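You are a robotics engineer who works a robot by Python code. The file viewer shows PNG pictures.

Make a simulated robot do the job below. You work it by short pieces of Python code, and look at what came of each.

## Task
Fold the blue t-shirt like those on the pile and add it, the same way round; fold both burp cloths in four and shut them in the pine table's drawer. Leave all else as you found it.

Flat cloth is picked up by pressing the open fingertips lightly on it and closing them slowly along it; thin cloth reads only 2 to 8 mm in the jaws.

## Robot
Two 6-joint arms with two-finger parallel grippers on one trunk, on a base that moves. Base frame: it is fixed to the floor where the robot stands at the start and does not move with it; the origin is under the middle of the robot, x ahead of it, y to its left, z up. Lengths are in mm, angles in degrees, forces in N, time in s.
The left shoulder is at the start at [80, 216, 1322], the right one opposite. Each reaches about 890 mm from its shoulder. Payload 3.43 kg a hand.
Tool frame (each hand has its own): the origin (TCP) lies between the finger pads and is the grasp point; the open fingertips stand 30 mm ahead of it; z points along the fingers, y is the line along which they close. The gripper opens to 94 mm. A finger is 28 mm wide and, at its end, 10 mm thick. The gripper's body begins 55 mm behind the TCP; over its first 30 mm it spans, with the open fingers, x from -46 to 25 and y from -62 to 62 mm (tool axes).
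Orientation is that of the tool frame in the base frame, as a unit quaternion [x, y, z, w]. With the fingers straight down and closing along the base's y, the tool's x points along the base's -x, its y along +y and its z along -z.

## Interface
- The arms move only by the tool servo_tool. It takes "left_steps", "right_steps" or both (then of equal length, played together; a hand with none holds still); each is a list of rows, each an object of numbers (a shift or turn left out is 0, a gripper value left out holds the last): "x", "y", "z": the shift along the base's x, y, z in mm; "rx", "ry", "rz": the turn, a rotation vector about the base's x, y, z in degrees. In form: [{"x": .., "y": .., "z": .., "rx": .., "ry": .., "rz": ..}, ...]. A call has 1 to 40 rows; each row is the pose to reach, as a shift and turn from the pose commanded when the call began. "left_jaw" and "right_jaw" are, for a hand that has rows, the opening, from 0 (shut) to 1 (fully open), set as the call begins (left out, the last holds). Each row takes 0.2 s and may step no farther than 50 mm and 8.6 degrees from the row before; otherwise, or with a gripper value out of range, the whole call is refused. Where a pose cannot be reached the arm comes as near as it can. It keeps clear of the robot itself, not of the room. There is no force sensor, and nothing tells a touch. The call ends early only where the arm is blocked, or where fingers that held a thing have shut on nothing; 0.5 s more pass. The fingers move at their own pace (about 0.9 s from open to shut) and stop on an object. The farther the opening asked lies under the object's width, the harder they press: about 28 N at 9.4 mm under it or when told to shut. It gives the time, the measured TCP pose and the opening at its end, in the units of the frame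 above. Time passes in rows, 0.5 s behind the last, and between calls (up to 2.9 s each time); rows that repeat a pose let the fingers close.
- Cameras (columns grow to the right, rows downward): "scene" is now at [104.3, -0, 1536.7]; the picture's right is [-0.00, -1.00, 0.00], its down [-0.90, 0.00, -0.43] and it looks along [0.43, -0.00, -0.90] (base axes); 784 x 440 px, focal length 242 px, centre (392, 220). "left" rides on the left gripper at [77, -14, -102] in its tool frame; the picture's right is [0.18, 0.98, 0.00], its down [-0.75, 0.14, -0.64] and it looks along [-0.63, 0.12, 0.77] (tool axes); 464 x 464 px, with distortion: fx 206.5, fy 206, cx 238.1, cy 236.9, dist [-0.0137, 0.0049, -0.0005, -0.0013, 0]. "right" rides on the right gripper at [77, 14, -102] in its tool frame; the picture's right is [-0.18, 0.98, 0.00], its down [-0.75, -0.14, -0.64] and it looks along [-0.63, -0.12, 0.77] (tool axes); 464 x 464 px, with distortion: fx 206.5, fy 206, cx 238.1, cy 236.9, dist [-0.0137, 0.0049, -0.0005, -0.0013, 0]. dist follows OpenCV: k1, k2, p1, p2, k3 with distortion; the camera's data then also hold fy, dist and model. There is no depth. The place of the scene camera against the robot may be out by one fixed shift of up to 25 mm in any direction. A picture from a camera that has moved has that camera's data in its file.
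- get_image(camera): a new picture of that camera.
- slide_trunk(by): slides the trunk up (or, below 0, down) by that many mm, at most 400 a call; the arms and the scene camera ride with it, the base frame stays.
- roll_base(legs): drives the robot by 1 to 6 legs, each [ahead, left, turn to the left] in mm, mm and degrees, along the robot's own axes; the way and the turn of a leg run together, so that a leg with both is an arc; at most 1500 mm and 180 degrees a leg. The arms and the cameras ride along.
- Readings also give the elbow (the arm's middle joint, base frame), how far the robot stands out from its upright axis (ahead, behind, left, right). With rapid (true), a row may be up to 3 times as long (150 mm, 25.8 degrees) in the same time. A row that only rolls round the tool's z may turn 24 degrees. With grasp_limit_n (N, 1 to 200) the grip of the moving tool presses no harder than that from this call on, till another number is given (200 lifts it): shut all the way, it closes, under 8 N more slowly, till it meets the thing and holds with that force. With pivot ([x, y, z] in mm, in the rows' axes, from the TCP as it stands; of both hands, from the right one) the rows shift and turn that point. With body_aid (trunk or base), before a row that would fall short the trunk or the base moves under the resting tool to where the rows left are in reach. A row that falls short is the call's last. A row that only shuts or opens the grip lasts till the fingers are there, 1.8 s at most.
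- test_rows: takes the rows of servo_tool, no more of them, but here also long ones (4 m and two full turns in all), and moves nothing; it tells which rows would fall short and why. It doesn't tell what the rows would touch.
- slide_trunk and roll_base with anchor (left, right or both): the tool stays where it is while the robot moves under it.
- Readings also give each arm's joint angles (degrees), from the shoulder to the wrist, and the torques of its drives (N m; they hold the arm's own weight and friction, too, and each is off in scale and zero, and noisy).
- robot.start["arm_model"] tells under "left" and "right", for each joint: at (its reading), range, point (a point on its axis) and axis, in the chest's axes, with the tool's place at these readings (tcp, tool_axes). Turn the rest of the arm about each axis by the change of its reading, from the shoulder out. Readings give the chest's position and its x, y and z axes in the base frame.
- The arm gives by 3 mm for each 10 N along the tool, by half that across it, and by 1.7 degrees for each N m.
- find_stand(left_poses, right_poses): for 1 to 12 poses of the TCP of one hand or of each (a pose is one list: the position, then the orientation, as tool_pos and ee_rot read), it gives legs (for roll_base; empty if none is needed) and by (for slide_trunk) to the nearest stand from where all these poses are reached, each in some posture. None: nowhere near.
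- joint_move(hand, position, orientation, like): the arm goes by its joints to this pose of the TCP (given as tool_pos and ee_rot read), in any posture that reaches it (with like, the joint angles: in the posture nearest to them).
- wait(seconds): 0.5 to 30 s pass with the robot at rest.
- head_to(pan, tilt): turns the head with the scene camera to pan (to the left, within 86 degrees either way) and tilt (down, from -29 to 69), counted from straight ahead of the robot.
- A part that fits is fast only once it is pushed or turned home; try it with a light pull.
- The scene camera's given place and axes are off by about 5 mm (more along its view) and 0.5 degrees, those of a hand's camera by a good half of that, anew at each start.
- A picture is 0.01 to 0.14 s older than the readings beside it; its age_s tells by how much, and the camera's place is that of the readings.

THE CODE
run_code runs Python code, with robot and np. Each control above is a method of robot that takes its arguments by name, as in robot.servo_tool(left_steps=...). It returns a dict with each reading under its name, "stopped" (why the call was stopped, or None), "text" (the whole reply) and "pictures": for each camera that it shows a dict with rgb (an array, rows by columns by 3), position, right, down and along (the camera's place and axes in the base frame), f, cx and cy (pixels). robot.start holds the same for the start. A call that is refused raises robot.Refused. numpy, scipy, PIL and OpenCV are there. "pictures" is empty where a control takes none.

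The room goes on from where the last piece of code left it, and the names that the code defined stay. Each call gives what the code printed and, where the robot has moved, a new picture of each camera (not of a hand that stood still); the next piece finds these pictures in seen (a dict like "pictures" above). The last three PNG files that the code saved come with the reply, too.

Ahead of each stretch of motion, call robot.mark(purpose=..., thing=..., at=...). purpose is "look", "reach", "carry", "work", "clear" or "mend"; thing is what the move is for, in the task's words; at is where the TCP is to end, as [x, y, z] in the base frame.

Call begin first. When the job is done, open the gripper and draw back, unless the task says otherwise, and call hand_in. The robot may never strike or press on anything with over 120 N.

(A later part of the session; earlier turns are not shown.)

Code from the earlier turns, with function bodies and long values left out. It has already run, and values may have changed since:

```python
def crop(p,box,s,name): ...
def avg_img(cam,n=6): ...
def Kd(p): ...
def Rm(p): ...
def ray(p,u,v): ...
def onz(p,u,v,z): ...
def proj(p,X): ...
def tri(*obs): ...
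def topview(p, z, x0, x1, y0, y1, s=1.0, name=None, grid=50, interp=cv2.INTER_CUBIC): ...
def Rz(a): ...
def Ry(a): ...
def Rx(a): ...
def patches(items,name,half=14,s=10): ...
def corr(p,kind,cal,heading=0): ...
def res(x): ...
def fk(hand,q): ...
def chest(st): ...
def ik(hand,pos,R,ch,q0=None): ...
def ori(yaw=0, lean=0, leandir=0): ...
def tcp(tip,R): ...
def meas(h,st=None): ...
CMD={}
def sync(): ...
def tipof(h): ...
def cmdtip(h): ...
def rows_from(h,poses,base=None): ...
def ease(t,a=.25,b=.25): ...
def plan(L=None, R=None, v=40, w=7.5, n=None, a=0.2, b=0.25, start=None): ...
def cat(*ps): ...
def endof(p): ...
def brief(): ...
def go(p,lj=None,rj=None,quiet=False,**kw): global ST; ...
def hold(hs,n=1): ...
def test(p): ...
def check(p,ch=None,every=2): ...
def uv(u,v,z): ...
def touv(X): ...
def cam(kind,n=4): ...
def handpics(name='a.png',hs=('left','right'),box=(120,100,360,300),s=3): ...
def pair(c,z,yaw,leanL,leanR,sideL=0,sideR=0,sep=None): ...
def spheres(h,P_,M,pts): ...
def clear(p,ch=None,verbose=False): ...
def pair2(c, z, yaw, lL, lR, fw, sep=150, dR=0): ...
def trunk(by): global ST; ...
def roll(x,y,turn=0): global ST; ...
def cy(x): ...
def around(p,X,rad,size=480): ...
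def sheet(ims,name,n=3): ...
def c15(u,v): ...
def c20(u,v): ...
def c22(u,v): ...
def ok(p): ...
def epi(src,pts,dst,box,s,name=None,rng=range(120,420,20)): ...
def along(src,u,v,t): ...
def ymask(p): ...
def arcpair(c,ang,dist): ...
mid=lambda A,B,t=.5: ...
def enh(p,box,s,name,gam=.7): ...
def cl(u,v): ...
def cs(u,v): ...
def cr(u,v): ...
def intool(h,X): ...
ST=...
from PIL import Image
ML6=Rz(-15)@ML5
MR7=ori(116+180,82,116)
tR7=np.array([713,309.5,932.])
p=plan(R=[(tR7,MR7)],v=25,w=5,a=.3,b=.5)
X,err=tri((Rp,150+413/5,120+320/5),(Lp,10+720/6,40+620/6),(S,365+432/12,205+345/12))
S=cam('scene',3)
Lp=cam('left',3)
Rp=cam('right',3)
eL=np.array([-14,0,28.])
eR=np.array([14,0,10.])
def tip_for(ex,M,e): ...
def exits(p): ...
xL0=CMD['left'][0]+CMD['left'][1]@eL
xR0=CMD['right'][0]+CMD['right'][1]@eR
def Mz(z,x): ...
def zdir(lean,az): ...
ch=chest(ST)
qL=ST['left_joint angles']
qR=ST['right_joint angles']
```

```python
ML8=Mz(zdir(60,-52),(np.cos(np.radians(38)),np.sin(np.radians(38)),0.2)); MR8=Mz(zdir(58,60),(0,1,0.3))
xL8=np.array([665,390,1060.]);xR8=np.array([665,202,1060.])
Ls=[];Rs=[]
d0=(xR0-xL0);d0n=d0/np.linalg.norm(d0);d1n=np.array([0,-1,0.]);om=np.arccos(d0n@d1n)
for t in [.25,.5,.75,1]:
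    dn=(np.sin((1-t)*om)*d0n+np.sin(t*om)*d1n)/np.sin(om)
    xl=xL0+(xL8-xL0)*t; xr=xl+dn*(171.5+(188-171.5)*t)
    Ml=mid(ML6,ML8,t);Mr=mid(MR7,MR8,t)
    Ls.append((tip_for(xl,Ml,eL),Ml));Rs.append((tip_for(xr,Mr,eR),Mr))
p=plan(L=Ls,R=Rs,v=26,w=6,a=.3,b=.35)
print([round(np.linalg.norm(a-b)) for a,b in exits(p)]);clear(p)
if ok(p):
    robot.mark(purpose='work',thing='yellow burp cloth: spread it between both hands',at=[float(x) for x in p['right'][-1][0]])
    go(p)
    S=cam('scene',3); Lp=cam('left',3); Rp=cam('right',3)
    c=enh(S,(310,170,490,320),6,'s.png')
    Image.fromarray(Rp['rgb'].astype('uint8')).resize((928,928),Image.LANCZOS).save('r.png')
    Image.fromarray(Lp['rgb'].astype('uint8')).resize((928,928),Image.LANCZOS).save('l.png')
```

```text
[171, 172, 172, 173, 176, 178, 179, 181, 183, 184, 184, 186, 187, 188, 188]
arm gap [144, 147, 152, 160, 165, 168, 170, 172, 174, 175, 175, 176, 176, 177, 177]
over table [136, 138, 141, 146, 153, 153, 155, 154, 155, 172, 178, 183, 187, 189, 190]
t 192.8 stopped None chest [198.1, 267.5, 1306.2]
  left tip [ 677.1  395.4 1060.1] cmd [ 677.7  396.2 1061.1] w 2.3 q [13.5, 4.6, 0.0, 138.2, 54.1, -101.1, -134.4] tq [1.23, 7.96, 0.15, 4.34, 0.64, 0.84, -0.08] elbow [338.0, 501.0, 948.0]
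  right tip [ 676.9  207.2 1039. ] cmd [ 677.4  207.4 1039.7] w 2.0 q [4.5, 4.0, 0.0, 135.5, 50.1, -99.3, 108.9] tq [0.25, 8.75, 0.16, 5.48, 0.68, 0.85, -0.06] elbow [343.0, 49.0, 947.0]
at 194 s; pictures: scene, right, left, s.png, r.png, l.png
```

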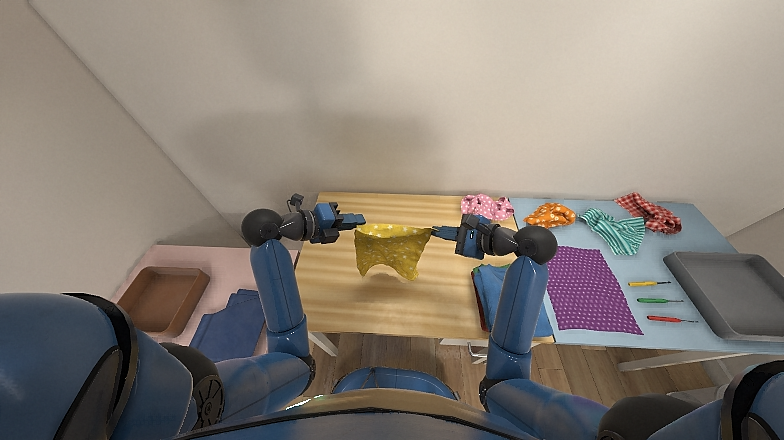

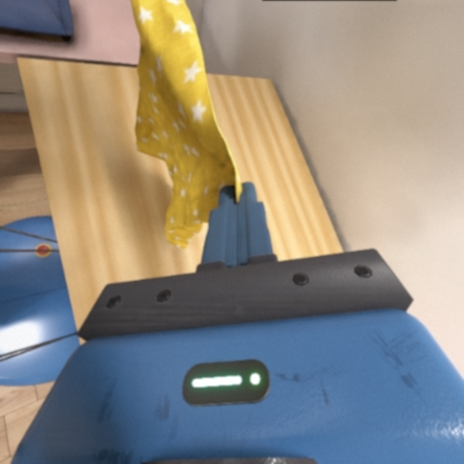

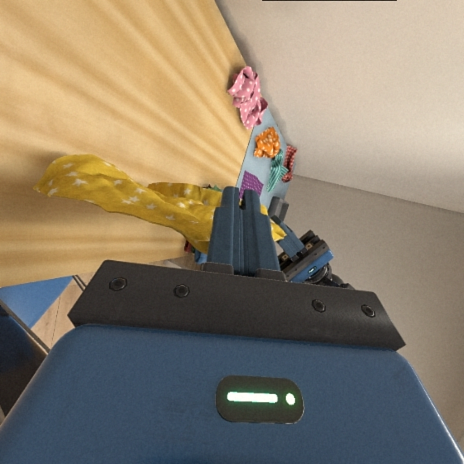

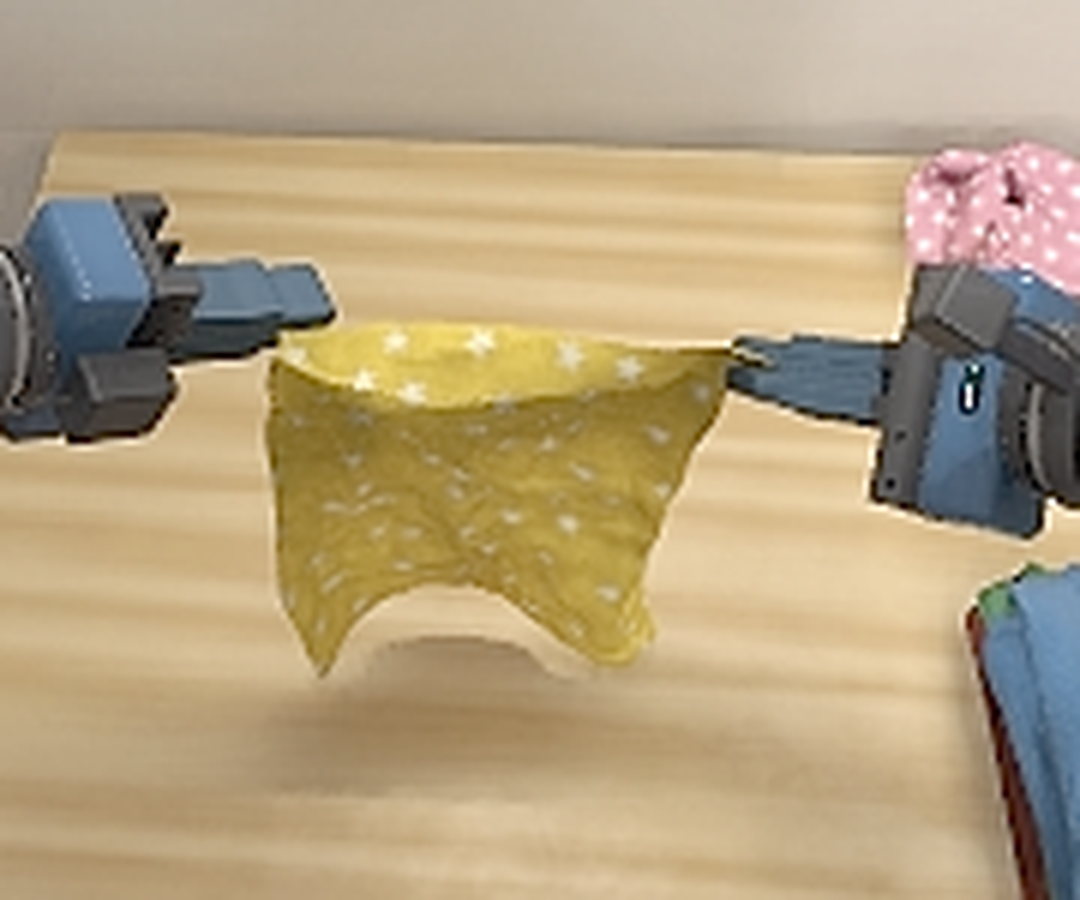

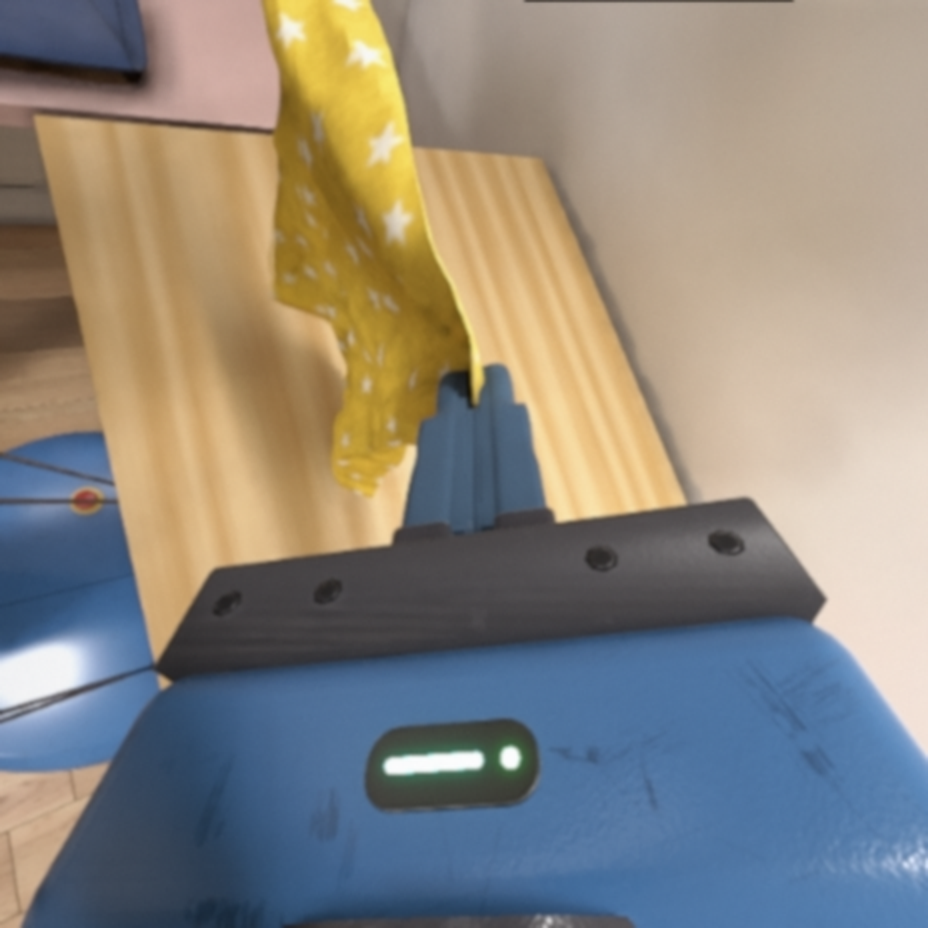

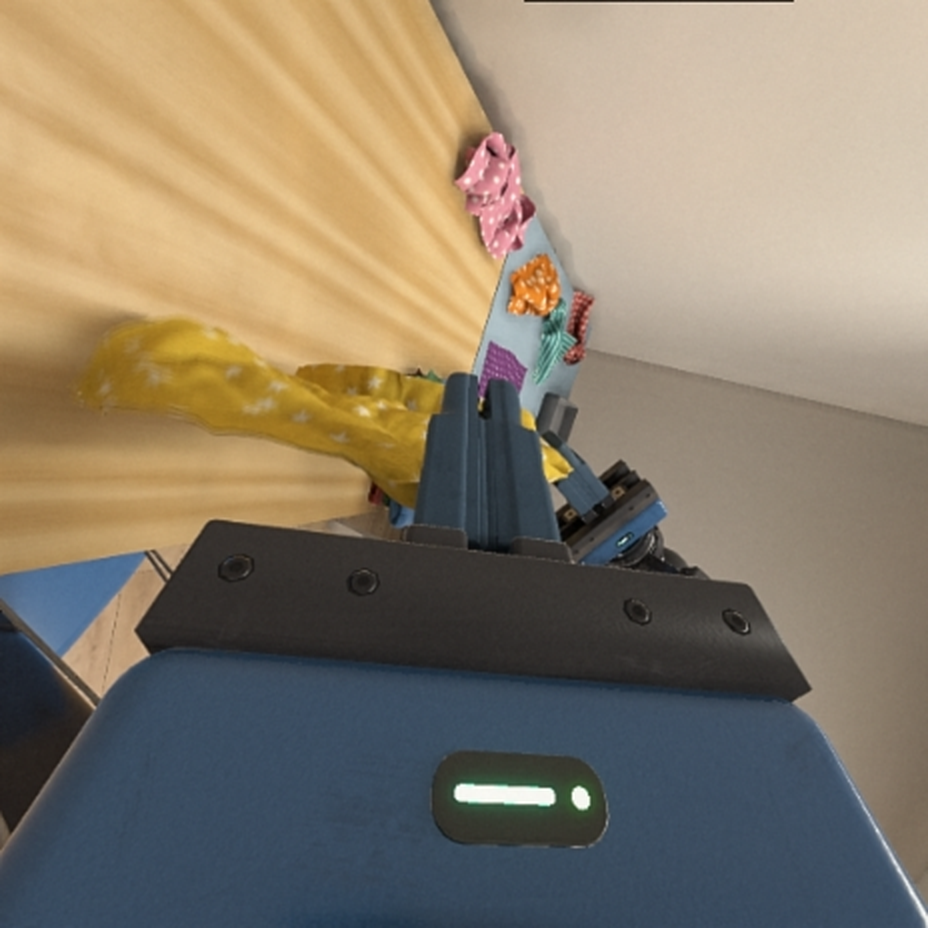

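```python
S=cam('scene',4); Lp=cam('left',3); Rp=cam('right',3)
c=enh(S,(345,215,445,295),10,'s.png');a=enh(Rp,(120,120,250,260),7,'r.png'); b=enh(Lp,(20,130,240,260),5,'l.png')
print(tri((S,363.5,282.8),(Rp,138,149)))
print(tri((S,363.5,282.8),(Lp,35,188)))
print(tri((S,416,278),(Rp,185,247)))
```

```text
(array([619.1, 406.8, 811.8]), [10.9, 10.9])
(array([616.6, 400.8, 798.9]), [2.8, 2.8])
(array([676.1, 231.8, 748.5]), [4.0, 4.0])
at 194 s; pictures: s.png, r.png, l.png
```

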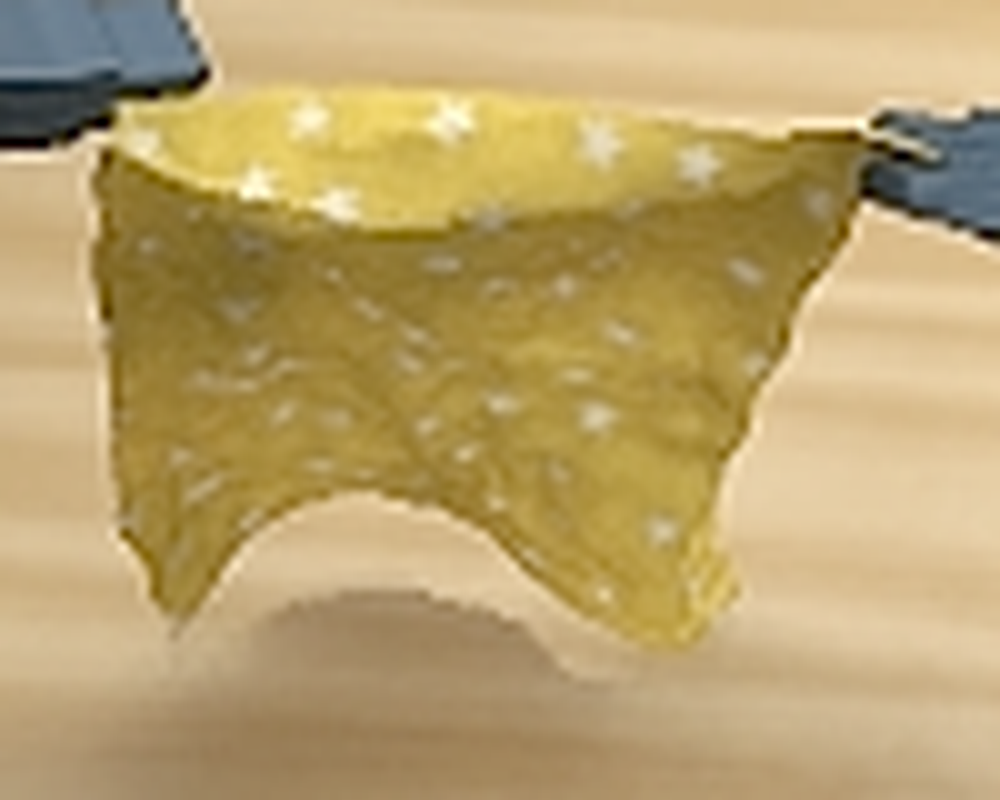

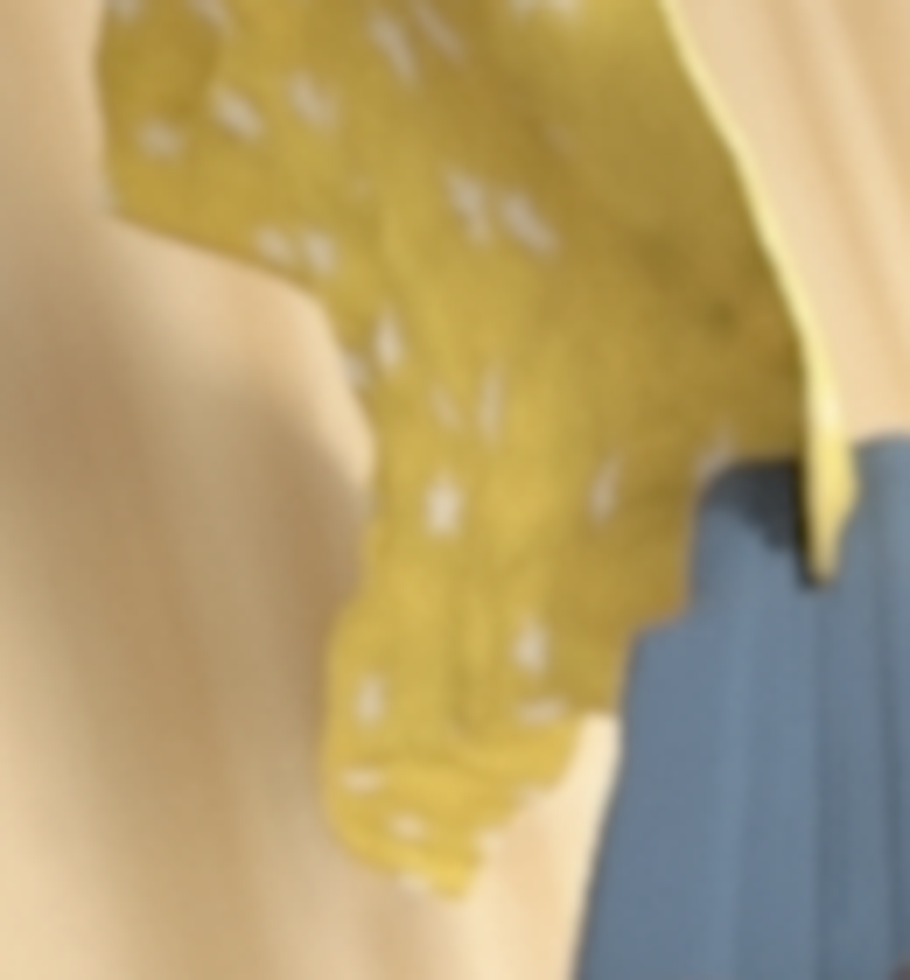

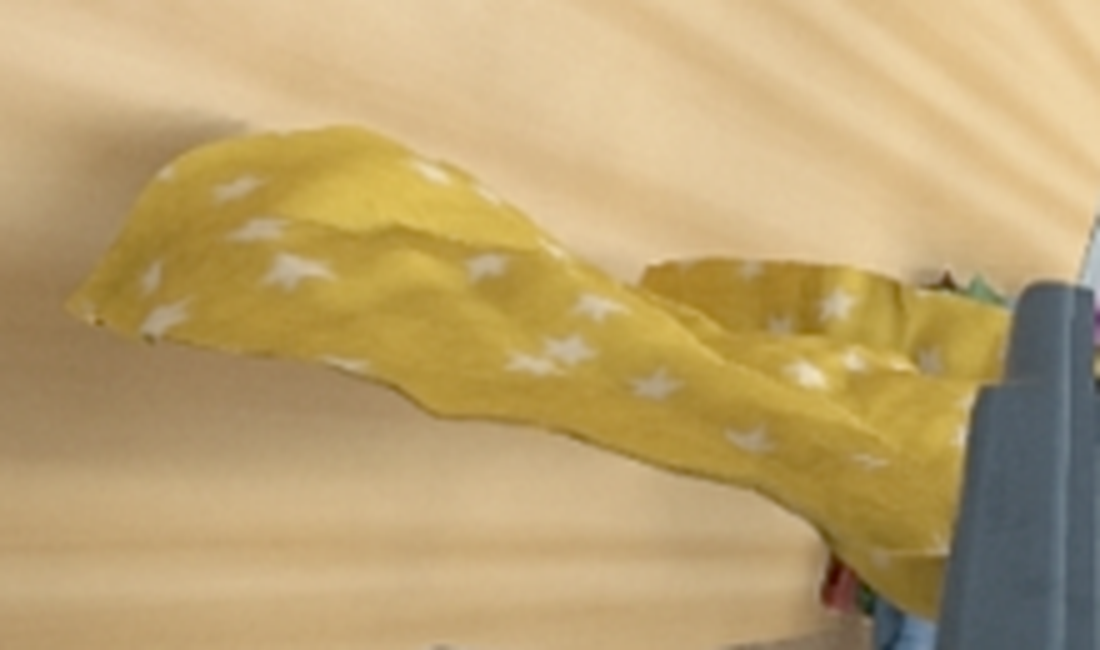

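```python
def both(x,z,Ml,Mr,yl=391,yr=201,dx=0):
    return (tip_for((x,yl,z),Ml,eL),Ml),(tip_for((x+dx,yr,z),Mr,eR),Mr)
W=[(760,1062),(815,1046),(795,1014),(705,948),(605,880)]
WW=[both(x,z,ML8,MR8) for x,z in W]
p=plan(L=[w[0] for w in WW],R=[w[1] for w in WW],v=28,w=6,a=.2,b=.2)
print(len(p['left']),[tuple(np.round(a[[0,2]]).astype(int)) for a,b in exits(p)]);clear(p)
if ok(p):
    robot.mark(purpose='work',thing='yellow burp cloth: lay its lower half flat on the table',at=[float(x) for x in p['right'][-1][0]])
    go(p)
    S=cam('scene',3); Lp=cam('left',3); Rp=cam('right',3)
    c=enh(S,(310,200,490,350),6,'s.png')
    Image.fromarray(Rp['rgb'].astype('uint8')).resize((928,928),Image.LANCZOS).save('r.png')
    Image.fromarray(Lp['rgb'].astype('uint8')).resize((928,928),Image.LANCZOS).save('l.png')
```

```text
19 [(np.int64(669), np.int64(1060)), (np.int64(680), np.int64(1061)), (np.int64(698), np.int64(1061)), (np.int64(724), np.int64(1062)), (np.int64(751), np.int64(1062)), (np.int64(782), np.int64(1060)), (np.int64(812), np.int64(1050)), (np.int64(809), np.int64(1033)), (np.int64(790), np.int64(1009)), (np.int64(770), np.int64(991)), (np.int64(747), np.int64(975)), (np.int64(723), np.int64(960)), (np.int64(699), np.int64(944)), (np.int64(677), np.int64(928)), (np.int64(654), np.int64(912)), (np.int64(632), np.int64(898)), (np.int64(617), np.int64(888)), (np.int64(608), np.int64(882)), (np.int64(605), np.int64(880))]
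arm gap [177, 178, 178, 179, 179, 179, 179, 179, 179, 179, 179, 179, 179, 179, 179, 179, 179, 179, 179]
over table [190, 192, 194, 174, 180, 159, 167, 161, 151, 160, 161, 151, 153, 137, 122, 107, 97, 91, 89]
t 198.6 stopped None chest [197.8, 267.4, 1306.2]
  left tip [617.4 396.1 880.2] cmd [617.7 397.2 881.1] w 2.3 q [17.3, -19.4, 0.0, 124.4, 55.6, -81.5, -167.0] tq [0.9, 3.27, 0.2, 6.6, 0.85, 0.37, -0.03] elbow [193.0, 458.0, 952.0]
  right tip [616.5 206.4 859.1] cmd [617.4 206.4 859.7] w 2.0 q [5.6, -18.7, 0.0, 121.3, 52.0, -76.4, 79.8] tq [0.24, 3.17, 0.16, 7.65, 0.94, 0.4, -0.04] elbow [201.0, 60.0, 951.0]
at 199 s; pictures: scene, right, left, s.png, r.png, l.png
```

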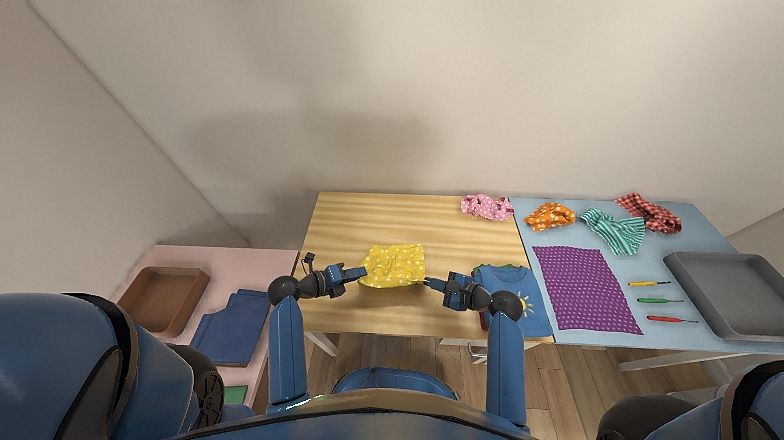

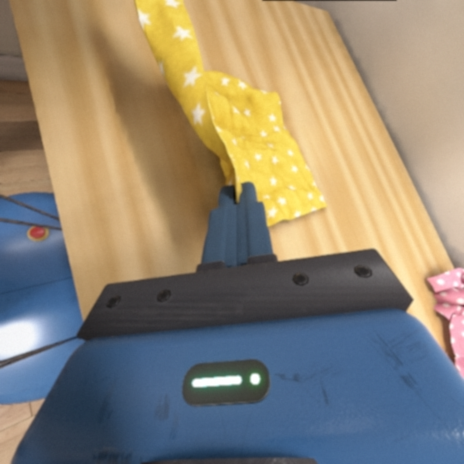

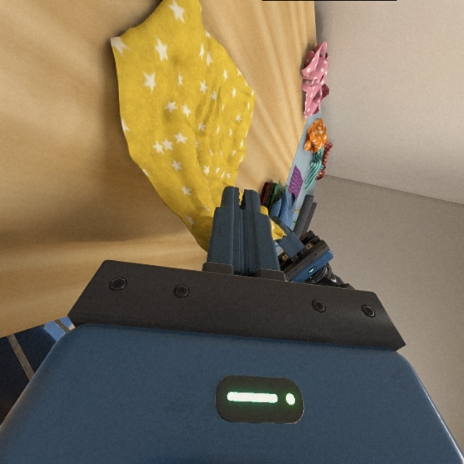

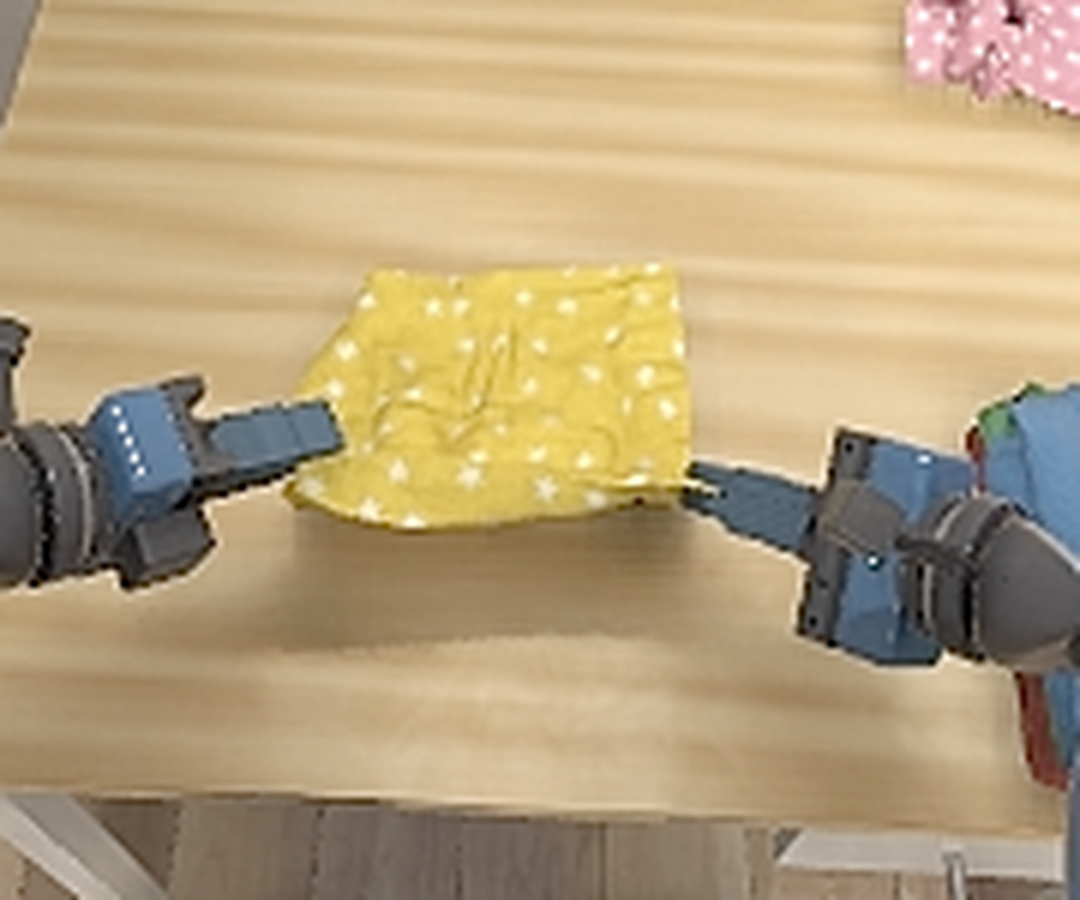

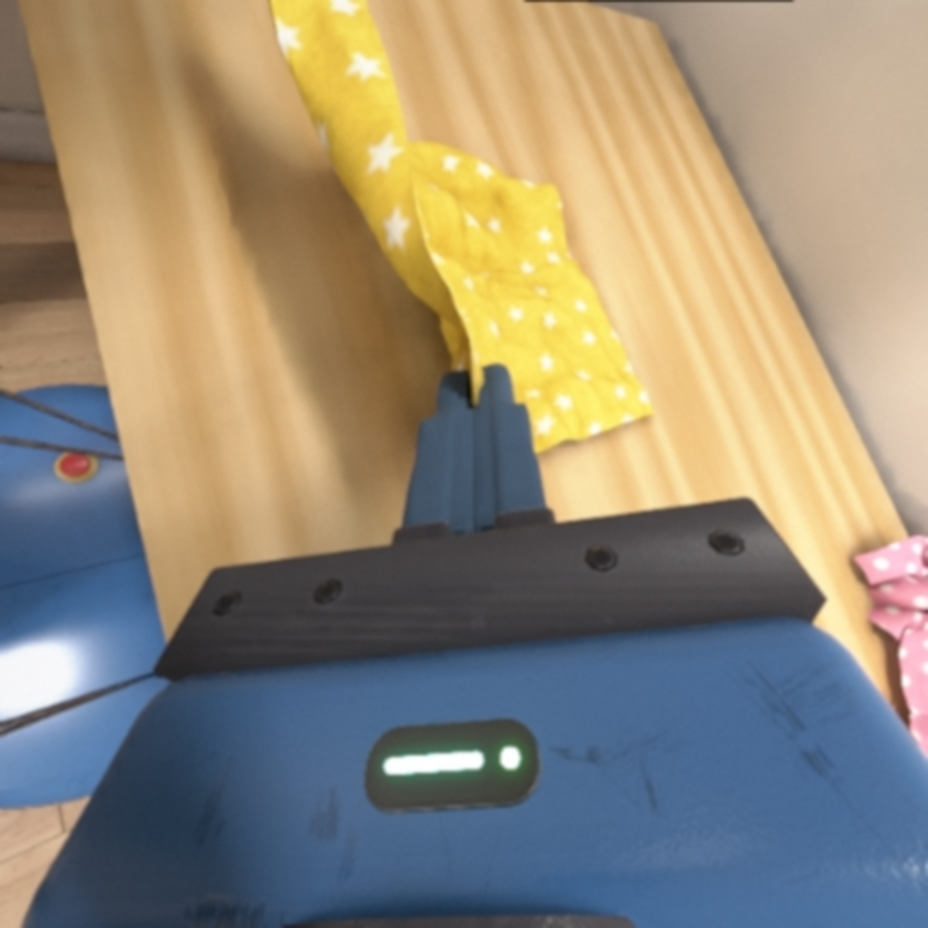

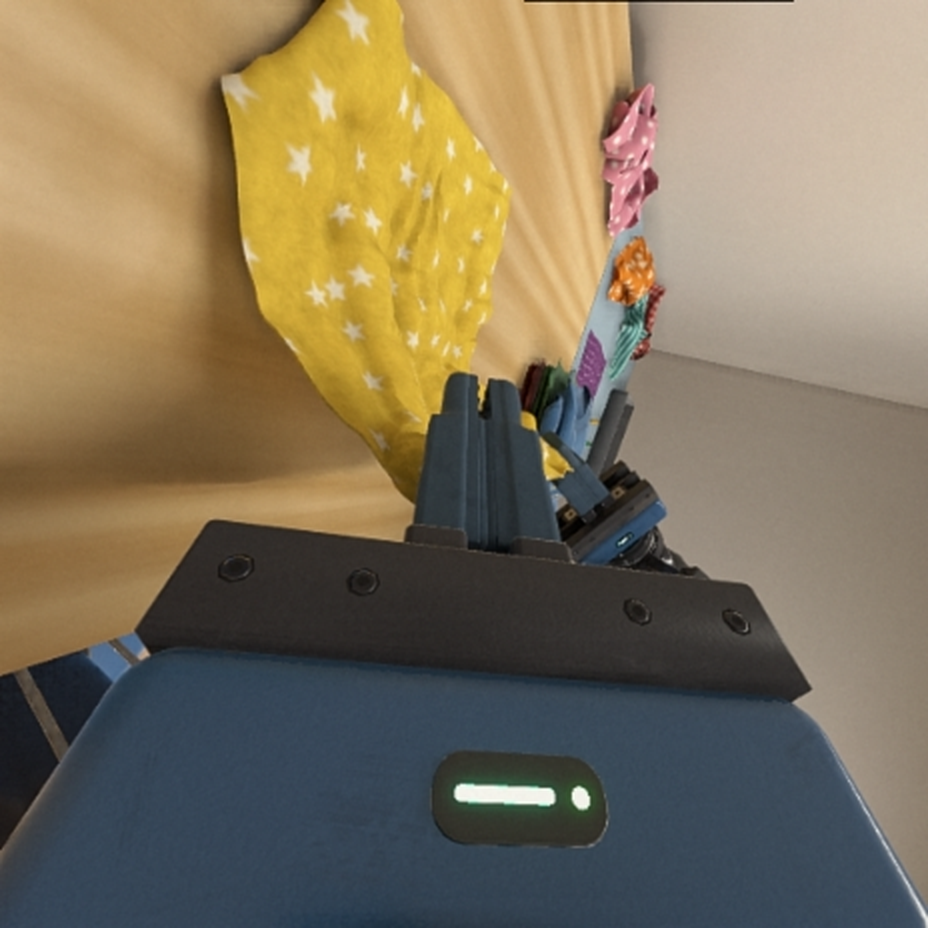

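```python
S=cam('scene',4); Lp=cam('left',3); Rp=cam('right',3)
a=topview(S,764,540,860,150,470,3,'s.png');b=topview(Rp,764,540,860,150,470,3,'r.png')
enh(Lp,(80,0,280,160),5,'l.png')
```

```text
at 199 s; pictures: s.png, r.png, l.png
```

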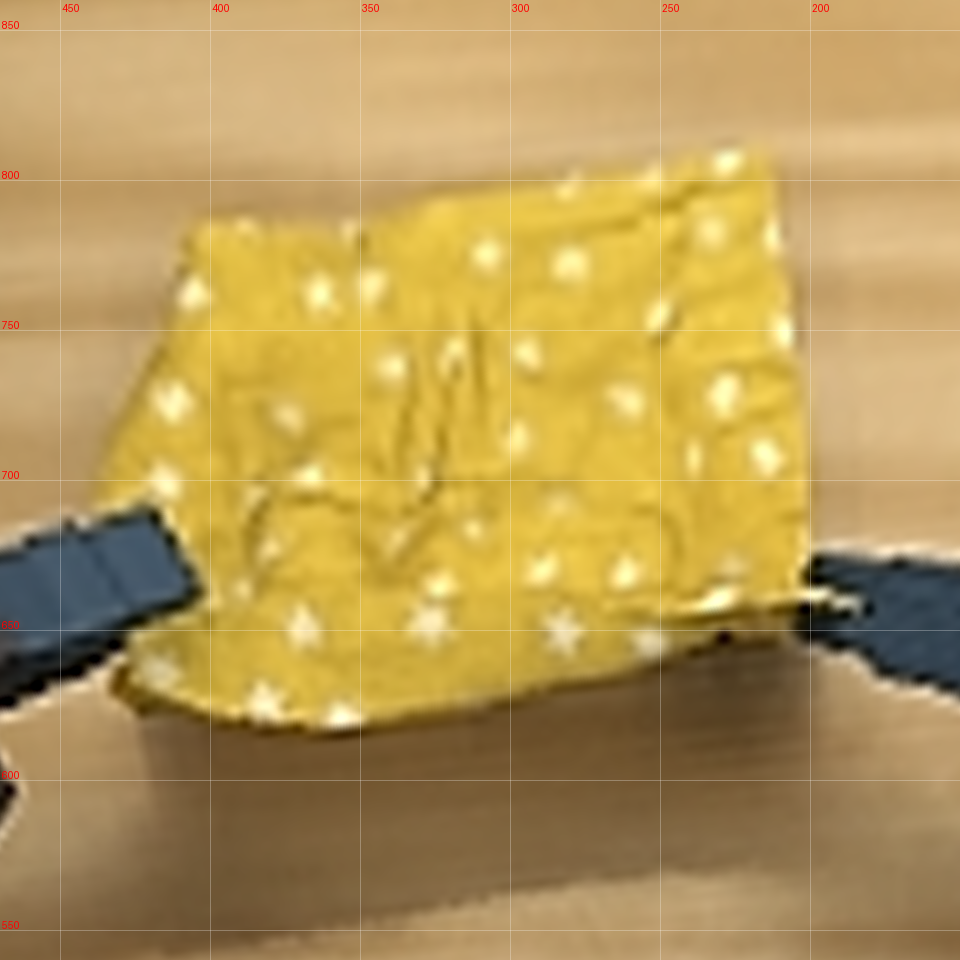

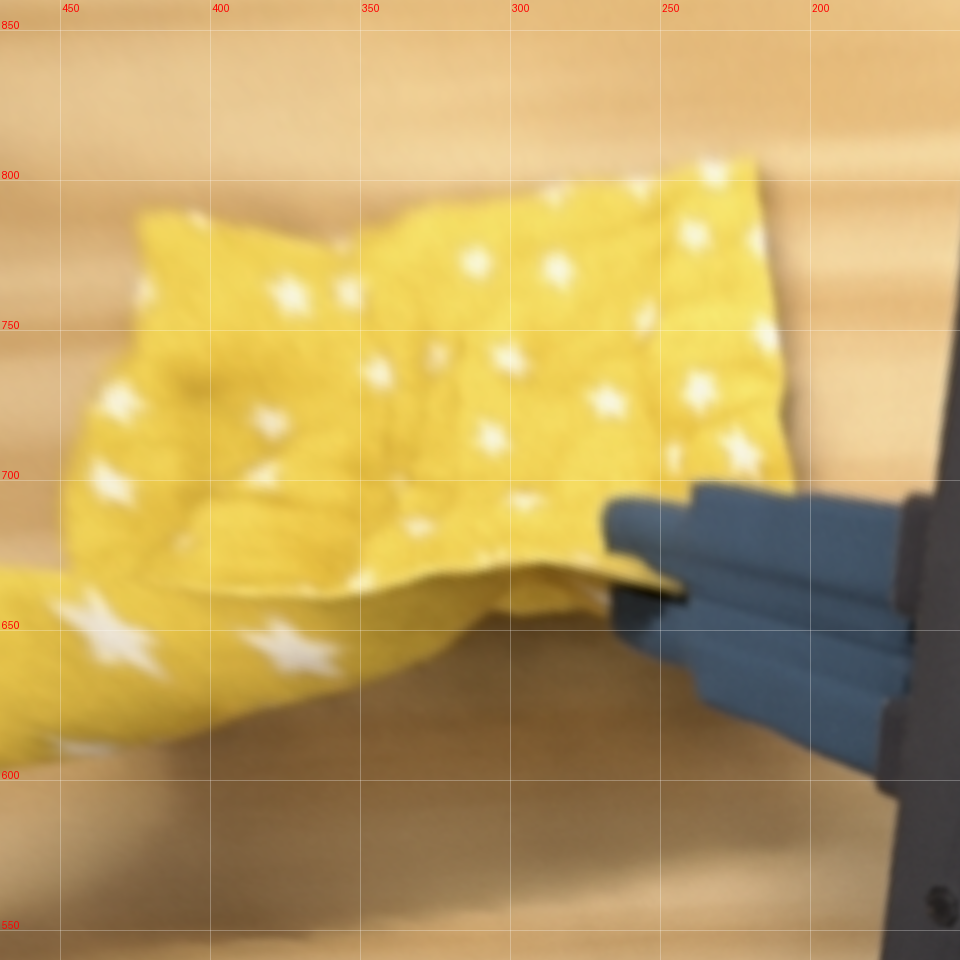

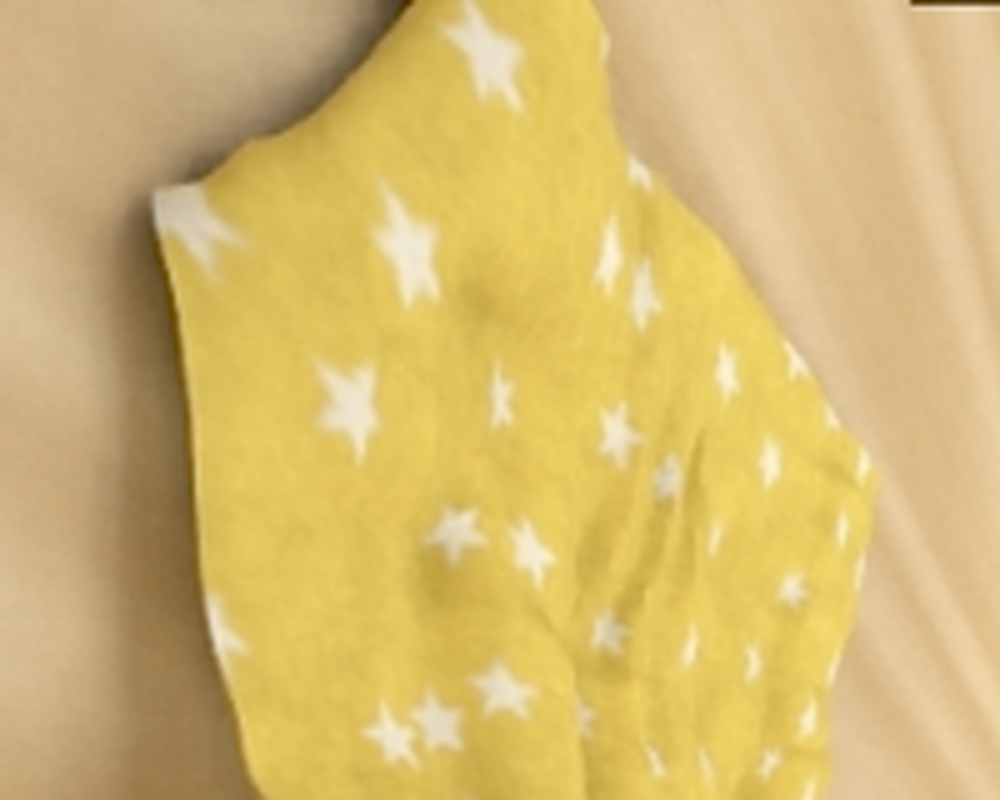

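```python
ML9=Mz(zdir(76,-72),(0.45,0.1,1))
print(np.round(ML9,2))
W=[(690,955,15,.35),(780,1020,45,.75),(830,1052,70,1)]
WW=[both(x,z,mid(ML8,ML9,t),MR8,391+dy-2*t,201+dy) for x,z,dy,t in W]
p=plan(L=[w[0] for w in WW],R=[w[1] for w in WW],v=28,w=6,a=.25,b=.35)
print(len(p['left']),[round(np.linalg.norm(a-b)) for a,b in exits(p)]);clear(p);check(p,every=5)
if ok(p):
    robot.mark(purpose='mend',thing='yellow burp cloth: lift it to free the corner that rolled under',at=[float(x) for x in p['right'][-1][0]])
    go(p)
    S=cam('scene',3); Lp=cam('left',3); Rp=cam('right',3)
    c=enh(S,(290,150,470,300),6,'s.png')
    Image.fromarray(Rp['rgb'].astype('uint8')).resize((928,928),Image.LANCZOS).save('r.png')
    Image.fromarray(Lp['rgb'].astype('uint8')).resize((928,928),Image.LANCZOS).save('l.png')
```

```text
[[ 0.5 -0.8  0.3]
 [-0.1 -0.4 -0.9]
 [ 0.9  0.4 -0.2]]
17 [190, 190, 190, 190, 190, 189, 189, 189, 189, 189, 189, 188, 188, 188, 188, 188, 188]
arm gap [179, 179, 179, 178, 178, 177, 176, 176, 175, 175, 174, 173, 173, 173, 173, 172, 172]
over table [92, 98, 109, 124, 141, 157, 151, 159, 162, 162, 158, 157, 164, 170, 174, 176, 177]
ik err [0, 0, 0, 0, 7, 15, 25, 38, 51, 66, 81, 97, 110, 120, 128, 133, 134]
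left 0 [604. 418. 898.] q [  18.  -19.    0.  124.   56.  -82. -167.] err 0.0 elbow [195. 458. 952.]
left 4 [659. 426. 948.] q [  17.   -7.    0.  122.   60.  -87. -172.] err 7.0 elbow [264. 481. 942.]
left 5 [678. 430. 964.] q [  17.   -3.    0.  121.   60.  -89. -172.] err 15.6 elbow [292. 490. 943.]
left 6 [698. 434. 980.] q [  16.    2.    0.  119.   61.  -90. -172.] err 26.0 elbow [319. 498. 945.]
left 7 [718. 439. 995.] q [  16.    6.    0.  118.   62.  -92. -172.] err 38.1 elbow [346. 507. 950.]
left 8 [ 738.  445. 1010.] q [  16.   11.    0.  116.   62.  -94. -172.] err 51.5 elbow [373. 515. 957.]
left 9 [ 757.  452. 1024.] q [  16.   15.    0.  114.   63.  -95. -172.] err 66.0 elbow [397. 522. 966.]
left 10 [ 776.  459. 1037.] q [  16.   19.    0.  112.   64.  -97. -172.] err 81.7 elbow [418. 529. 975.]
left 11 [ 793.  466. 1048.] q [  16.   22.    0.  110.   65.  -98. -172.] err 97.0 elbow [436. 535. 984.]
left 12 [ 806.  472. 1057.] q [  17.   25.    0.  109.   65.  -98. -172.] err 110.2 elbow [449. 540. 992.]
left 13 [ 816.  477. 1063.] q [  17.   26.    0.  108.   66.  -99. -172.] err 120.8 elbow [459. 543. 998.]
left 14 [ 823.  481. 1068.] q [  17.   28.    0.  107.   66.  -99. -172.] err 128.5 elbow [ 465.  546. 1002.]
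left 15 [ 827.  483. 1070.] q [  17.   28.    0.  106.   66.  -99. -172.] err 133.2 elbow [ 469.  548. 1005.]
left 16 [ 828.  484. 1071.] q [  17.   29.    0.  106.   66.  -99. -172.] err 134.8 elbow [ 470.  548. 1006.]
right 0 [607. 185. 878.] q [  6. -18.   0. 121.  52. -76.  80.] err 0.0 elbow [203.  59. 951.]
right 5 [680. 197. 943.] q [  2.  -4.   0. 121.  49. -83.  93.] err 0.0 elbow [293.  53. 942.]
right 10 [ 777.  228. 1014.] q [ -2.  15.   0. 111.  45. -86. 102.] err 0.0 elbow [412.  61. 967.]
right 15 [ 828.  254. 1047.] q [ -5.  25.   0. 102.  43. -85. 105.] err 0.0 elbow [467.  73. 994.]
right 16 [ 830.  254. 1048.] q [ -5.  25.   0. 102.  43. -85. 105.] err 0.0 elbow [469.  74. 995.]
left hand would fall short: row 5, 6, 7, 8, 9, 10, 11, 12, 13, 14, 15, 16, 17 (row 5: joint 6 at its end (1 is at the shoulder); short by 14.0 mm and 3.0 degrees; another posture of the arm reaches the last pose; with body_aid the robot looks for a place from which the rows are in reach)
at 199 s; pictures: scene
```

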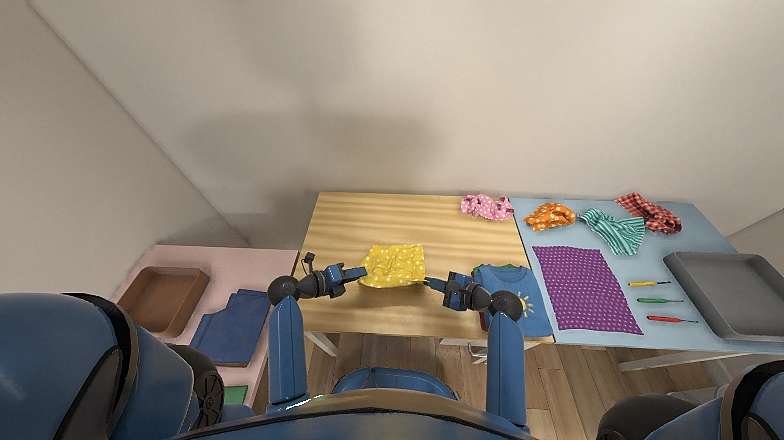

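```python
def rollz(M,a): return M@Rz(a)
for a in (20,-20): print(a,np.round(rollz(ML8,a)[:,0],2))
sg=1 if rollz(ML8,20)[2,0]>ML8[2,0] else -1
ML9=rollz(Mz(zdir(62,-62),(np.cos(np.radians(28)),np.sin(np.radians(28)),0.2)),sg*20)
W=[(690,955,20,.15),(780,1020,58,.6),(830,1052,90,1)]
WW=[both(x,z,mid(ML8,ML9,t),MR8,391+dy,201+dy) for x,z,dy,t in W]
p=plan(L=[w[0] for w in WW],R=[w[1] for w in WW],v=28,w=6,a=.25,b=.35)
print(len(p['left']),[round(np.linalg.norm(a-b)) for a,b in exits(p)]);clear(p);check(p,every=5)
if ok(p):
    robot.mark(purpose='mend',thing='yellow burp cloth: lift it to free the corner that rolled under',at=[float(x) for x in p['right'][-1][0]])
    go(p)
    S=cam('scene',3); Lp=cam('left',3); Rp=cam('right',3)
    c=enh(S,(290,150,470,300),6,'s.png')
    Image.fromarray(Rp['rgb'].astype('uint8')).resize((928,928),Image.LANCZOS).save('r.png')
    Image.fromarray(Lp['rgb'].astype('uint8')).resize((928,928),Image.LANCZOS).save('l.png')
```

```text
20 [0.8 0.3 0.4]
-20 [ 0.7  0.7 -0.1]
16 [190, 190, 190, 190, 190, 190, 190, 190, 190, 190, 190, 190, 190, 190, 190, 190]
arm gap [179, 179, 179, 179, 179, 179, 179, 178, 178, 178, 177, 177, 177, 176, 176, 176]
over table [92, 99, 110, 126, 143, 160, 153, 161, 157, 166, 153, 161, 168, 174, 177, 178]
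ik err [0, 0, 0, 0, 0, 0, 0, 0, 0, 0, 0, 0, 0, 6, 10, 11]
left 0 [604. 418. 898.] q [  17.  -19.    0.  124.   56.  -82. -167.] err 0.0 elbow [195. 458. 952.]
left 5 [682. 436. 967.] q [  16.   -2.    0.  122.   55.  -90. -158.] err 0.0 elbow [295. 491. 943.]
left 10 [ 785.  478. 1042.] q [  18.   21.    0.  105.   60.  -98. -166.] err 0.0 elbow [429. 539. 981.]
left 13 [ 823.  501. 1067.] q [  20.   30.    0.   96.   62. -100. -172.] err 6.6 elbow [ 473.  559. 1011.]
left 14 [ 829.  504. 1070.] q [  20.   31.    0.   95.   62. -100. -172.] err 10.6 elbow [ 479.  562. 1016.]
left 15 [ 831.  506. 1071.] q [  20.   32.    0.   95.   62. -101. -172.] err 12.0 elbow [ 481.  562. 1017.]
right 0 [607. 185. 878.] q [  6. -18.   0. 121.  52. -76.  80.] err 0.0 elbow [204.  59. 950.]
right 5 [684. 203. 946.] q [  1.  -3.   0. 120.  48. -82.  94.] err 0.0 elbow [298.  53. 942.]
right 10 [ 786.  246. 1020.] q [ -5.  17.   0. 109.  44. -85. 104.] err 0.0 elbow [422.  67. 971.]
right 15 [ 830.  274. 1048.] q [ -8.  26.   0. 101.  42. -84. 106.] err 0.0 elbow [469.  82. 996.]
left hand would fall short: row 14, 15, 16 (row 14: joint 6 at its end (1 is at the shoulder); short by 8.0 mm and 1.0 degrees; another posture of the arm reaches the last pose; with body_aid the robot looks for a place from which the rows are in reach)
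at 199 s; pictures: scene
```

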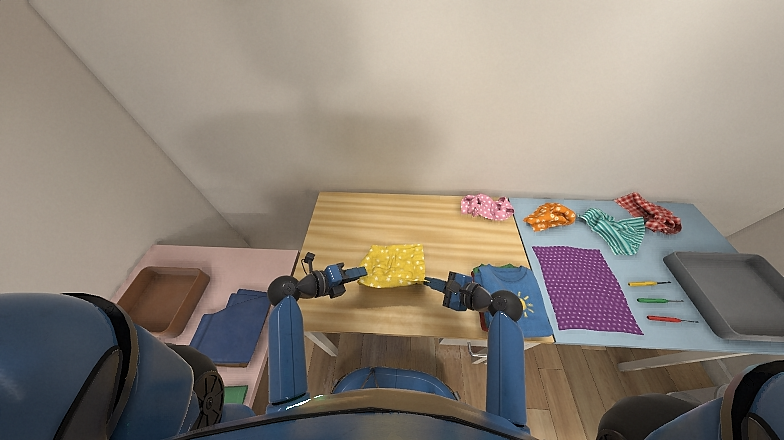

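```python
W=[(690,955,20),(780,1018,58),(830,1046,90)]
WW=[both(x,z,ML8,MR8,391+dy,201+dy) for x,z,dy in W]
p=plan(L=[w[0] for w in WW],R=[w[1] for w in WW],v=28,w=6,a=.25,b=.35)
if ok(p):
    robot.mark(purpose='mend',thing='yellow burp cloth: lift it to free the corner that rolled under',at=[float(x) for x in p['right'][-1][0]])
    go(p)
    S=cam('scene',3); Lp=cam('left',3); Rp=cam('right',3)
    c=enh(S,(290,150,470,300),6,'s.png')
    Image.fromarray(Rp['rgb'].astype('uint8')).resize((928,928),Image.LANCZOS).save('r.png')
    Image.fromarray(Lp['rgb'].astype('uint8')).resize((928,928),Image.LANCZOS).save('l.png')
```

```text
t 202.3 stopped None chest [198.1, 267.5, 1306.2]
  left tip [ 842.   486.2 1045.7] cmd [ 842.7  487.2 1047.1] w 2.3 q [19.1, 27.0, 0.0, 100.4, 56.0, -95.6, -149.4] tq [0.94, 16.13, 0.53, 5.35, 0.91, 0.75, -0.1] elbow [460.0, 552.0, 1000.0]
  right tip [ 842.2  295.8 1025.1] cmd [ 842.4  296.4 1025.7] w 2.0 q [-7.7, 25.2, 0.0, 100.7, 41.7, -83.5, 105.5] tq [0.36, 16.27, 0.02, 7.11, 0.63, 0.84, 0.0] elbow [467.0, 82.0, 994.0]
at 203 s; pictures: scene, right, left, s.png, r.png, l.png
```

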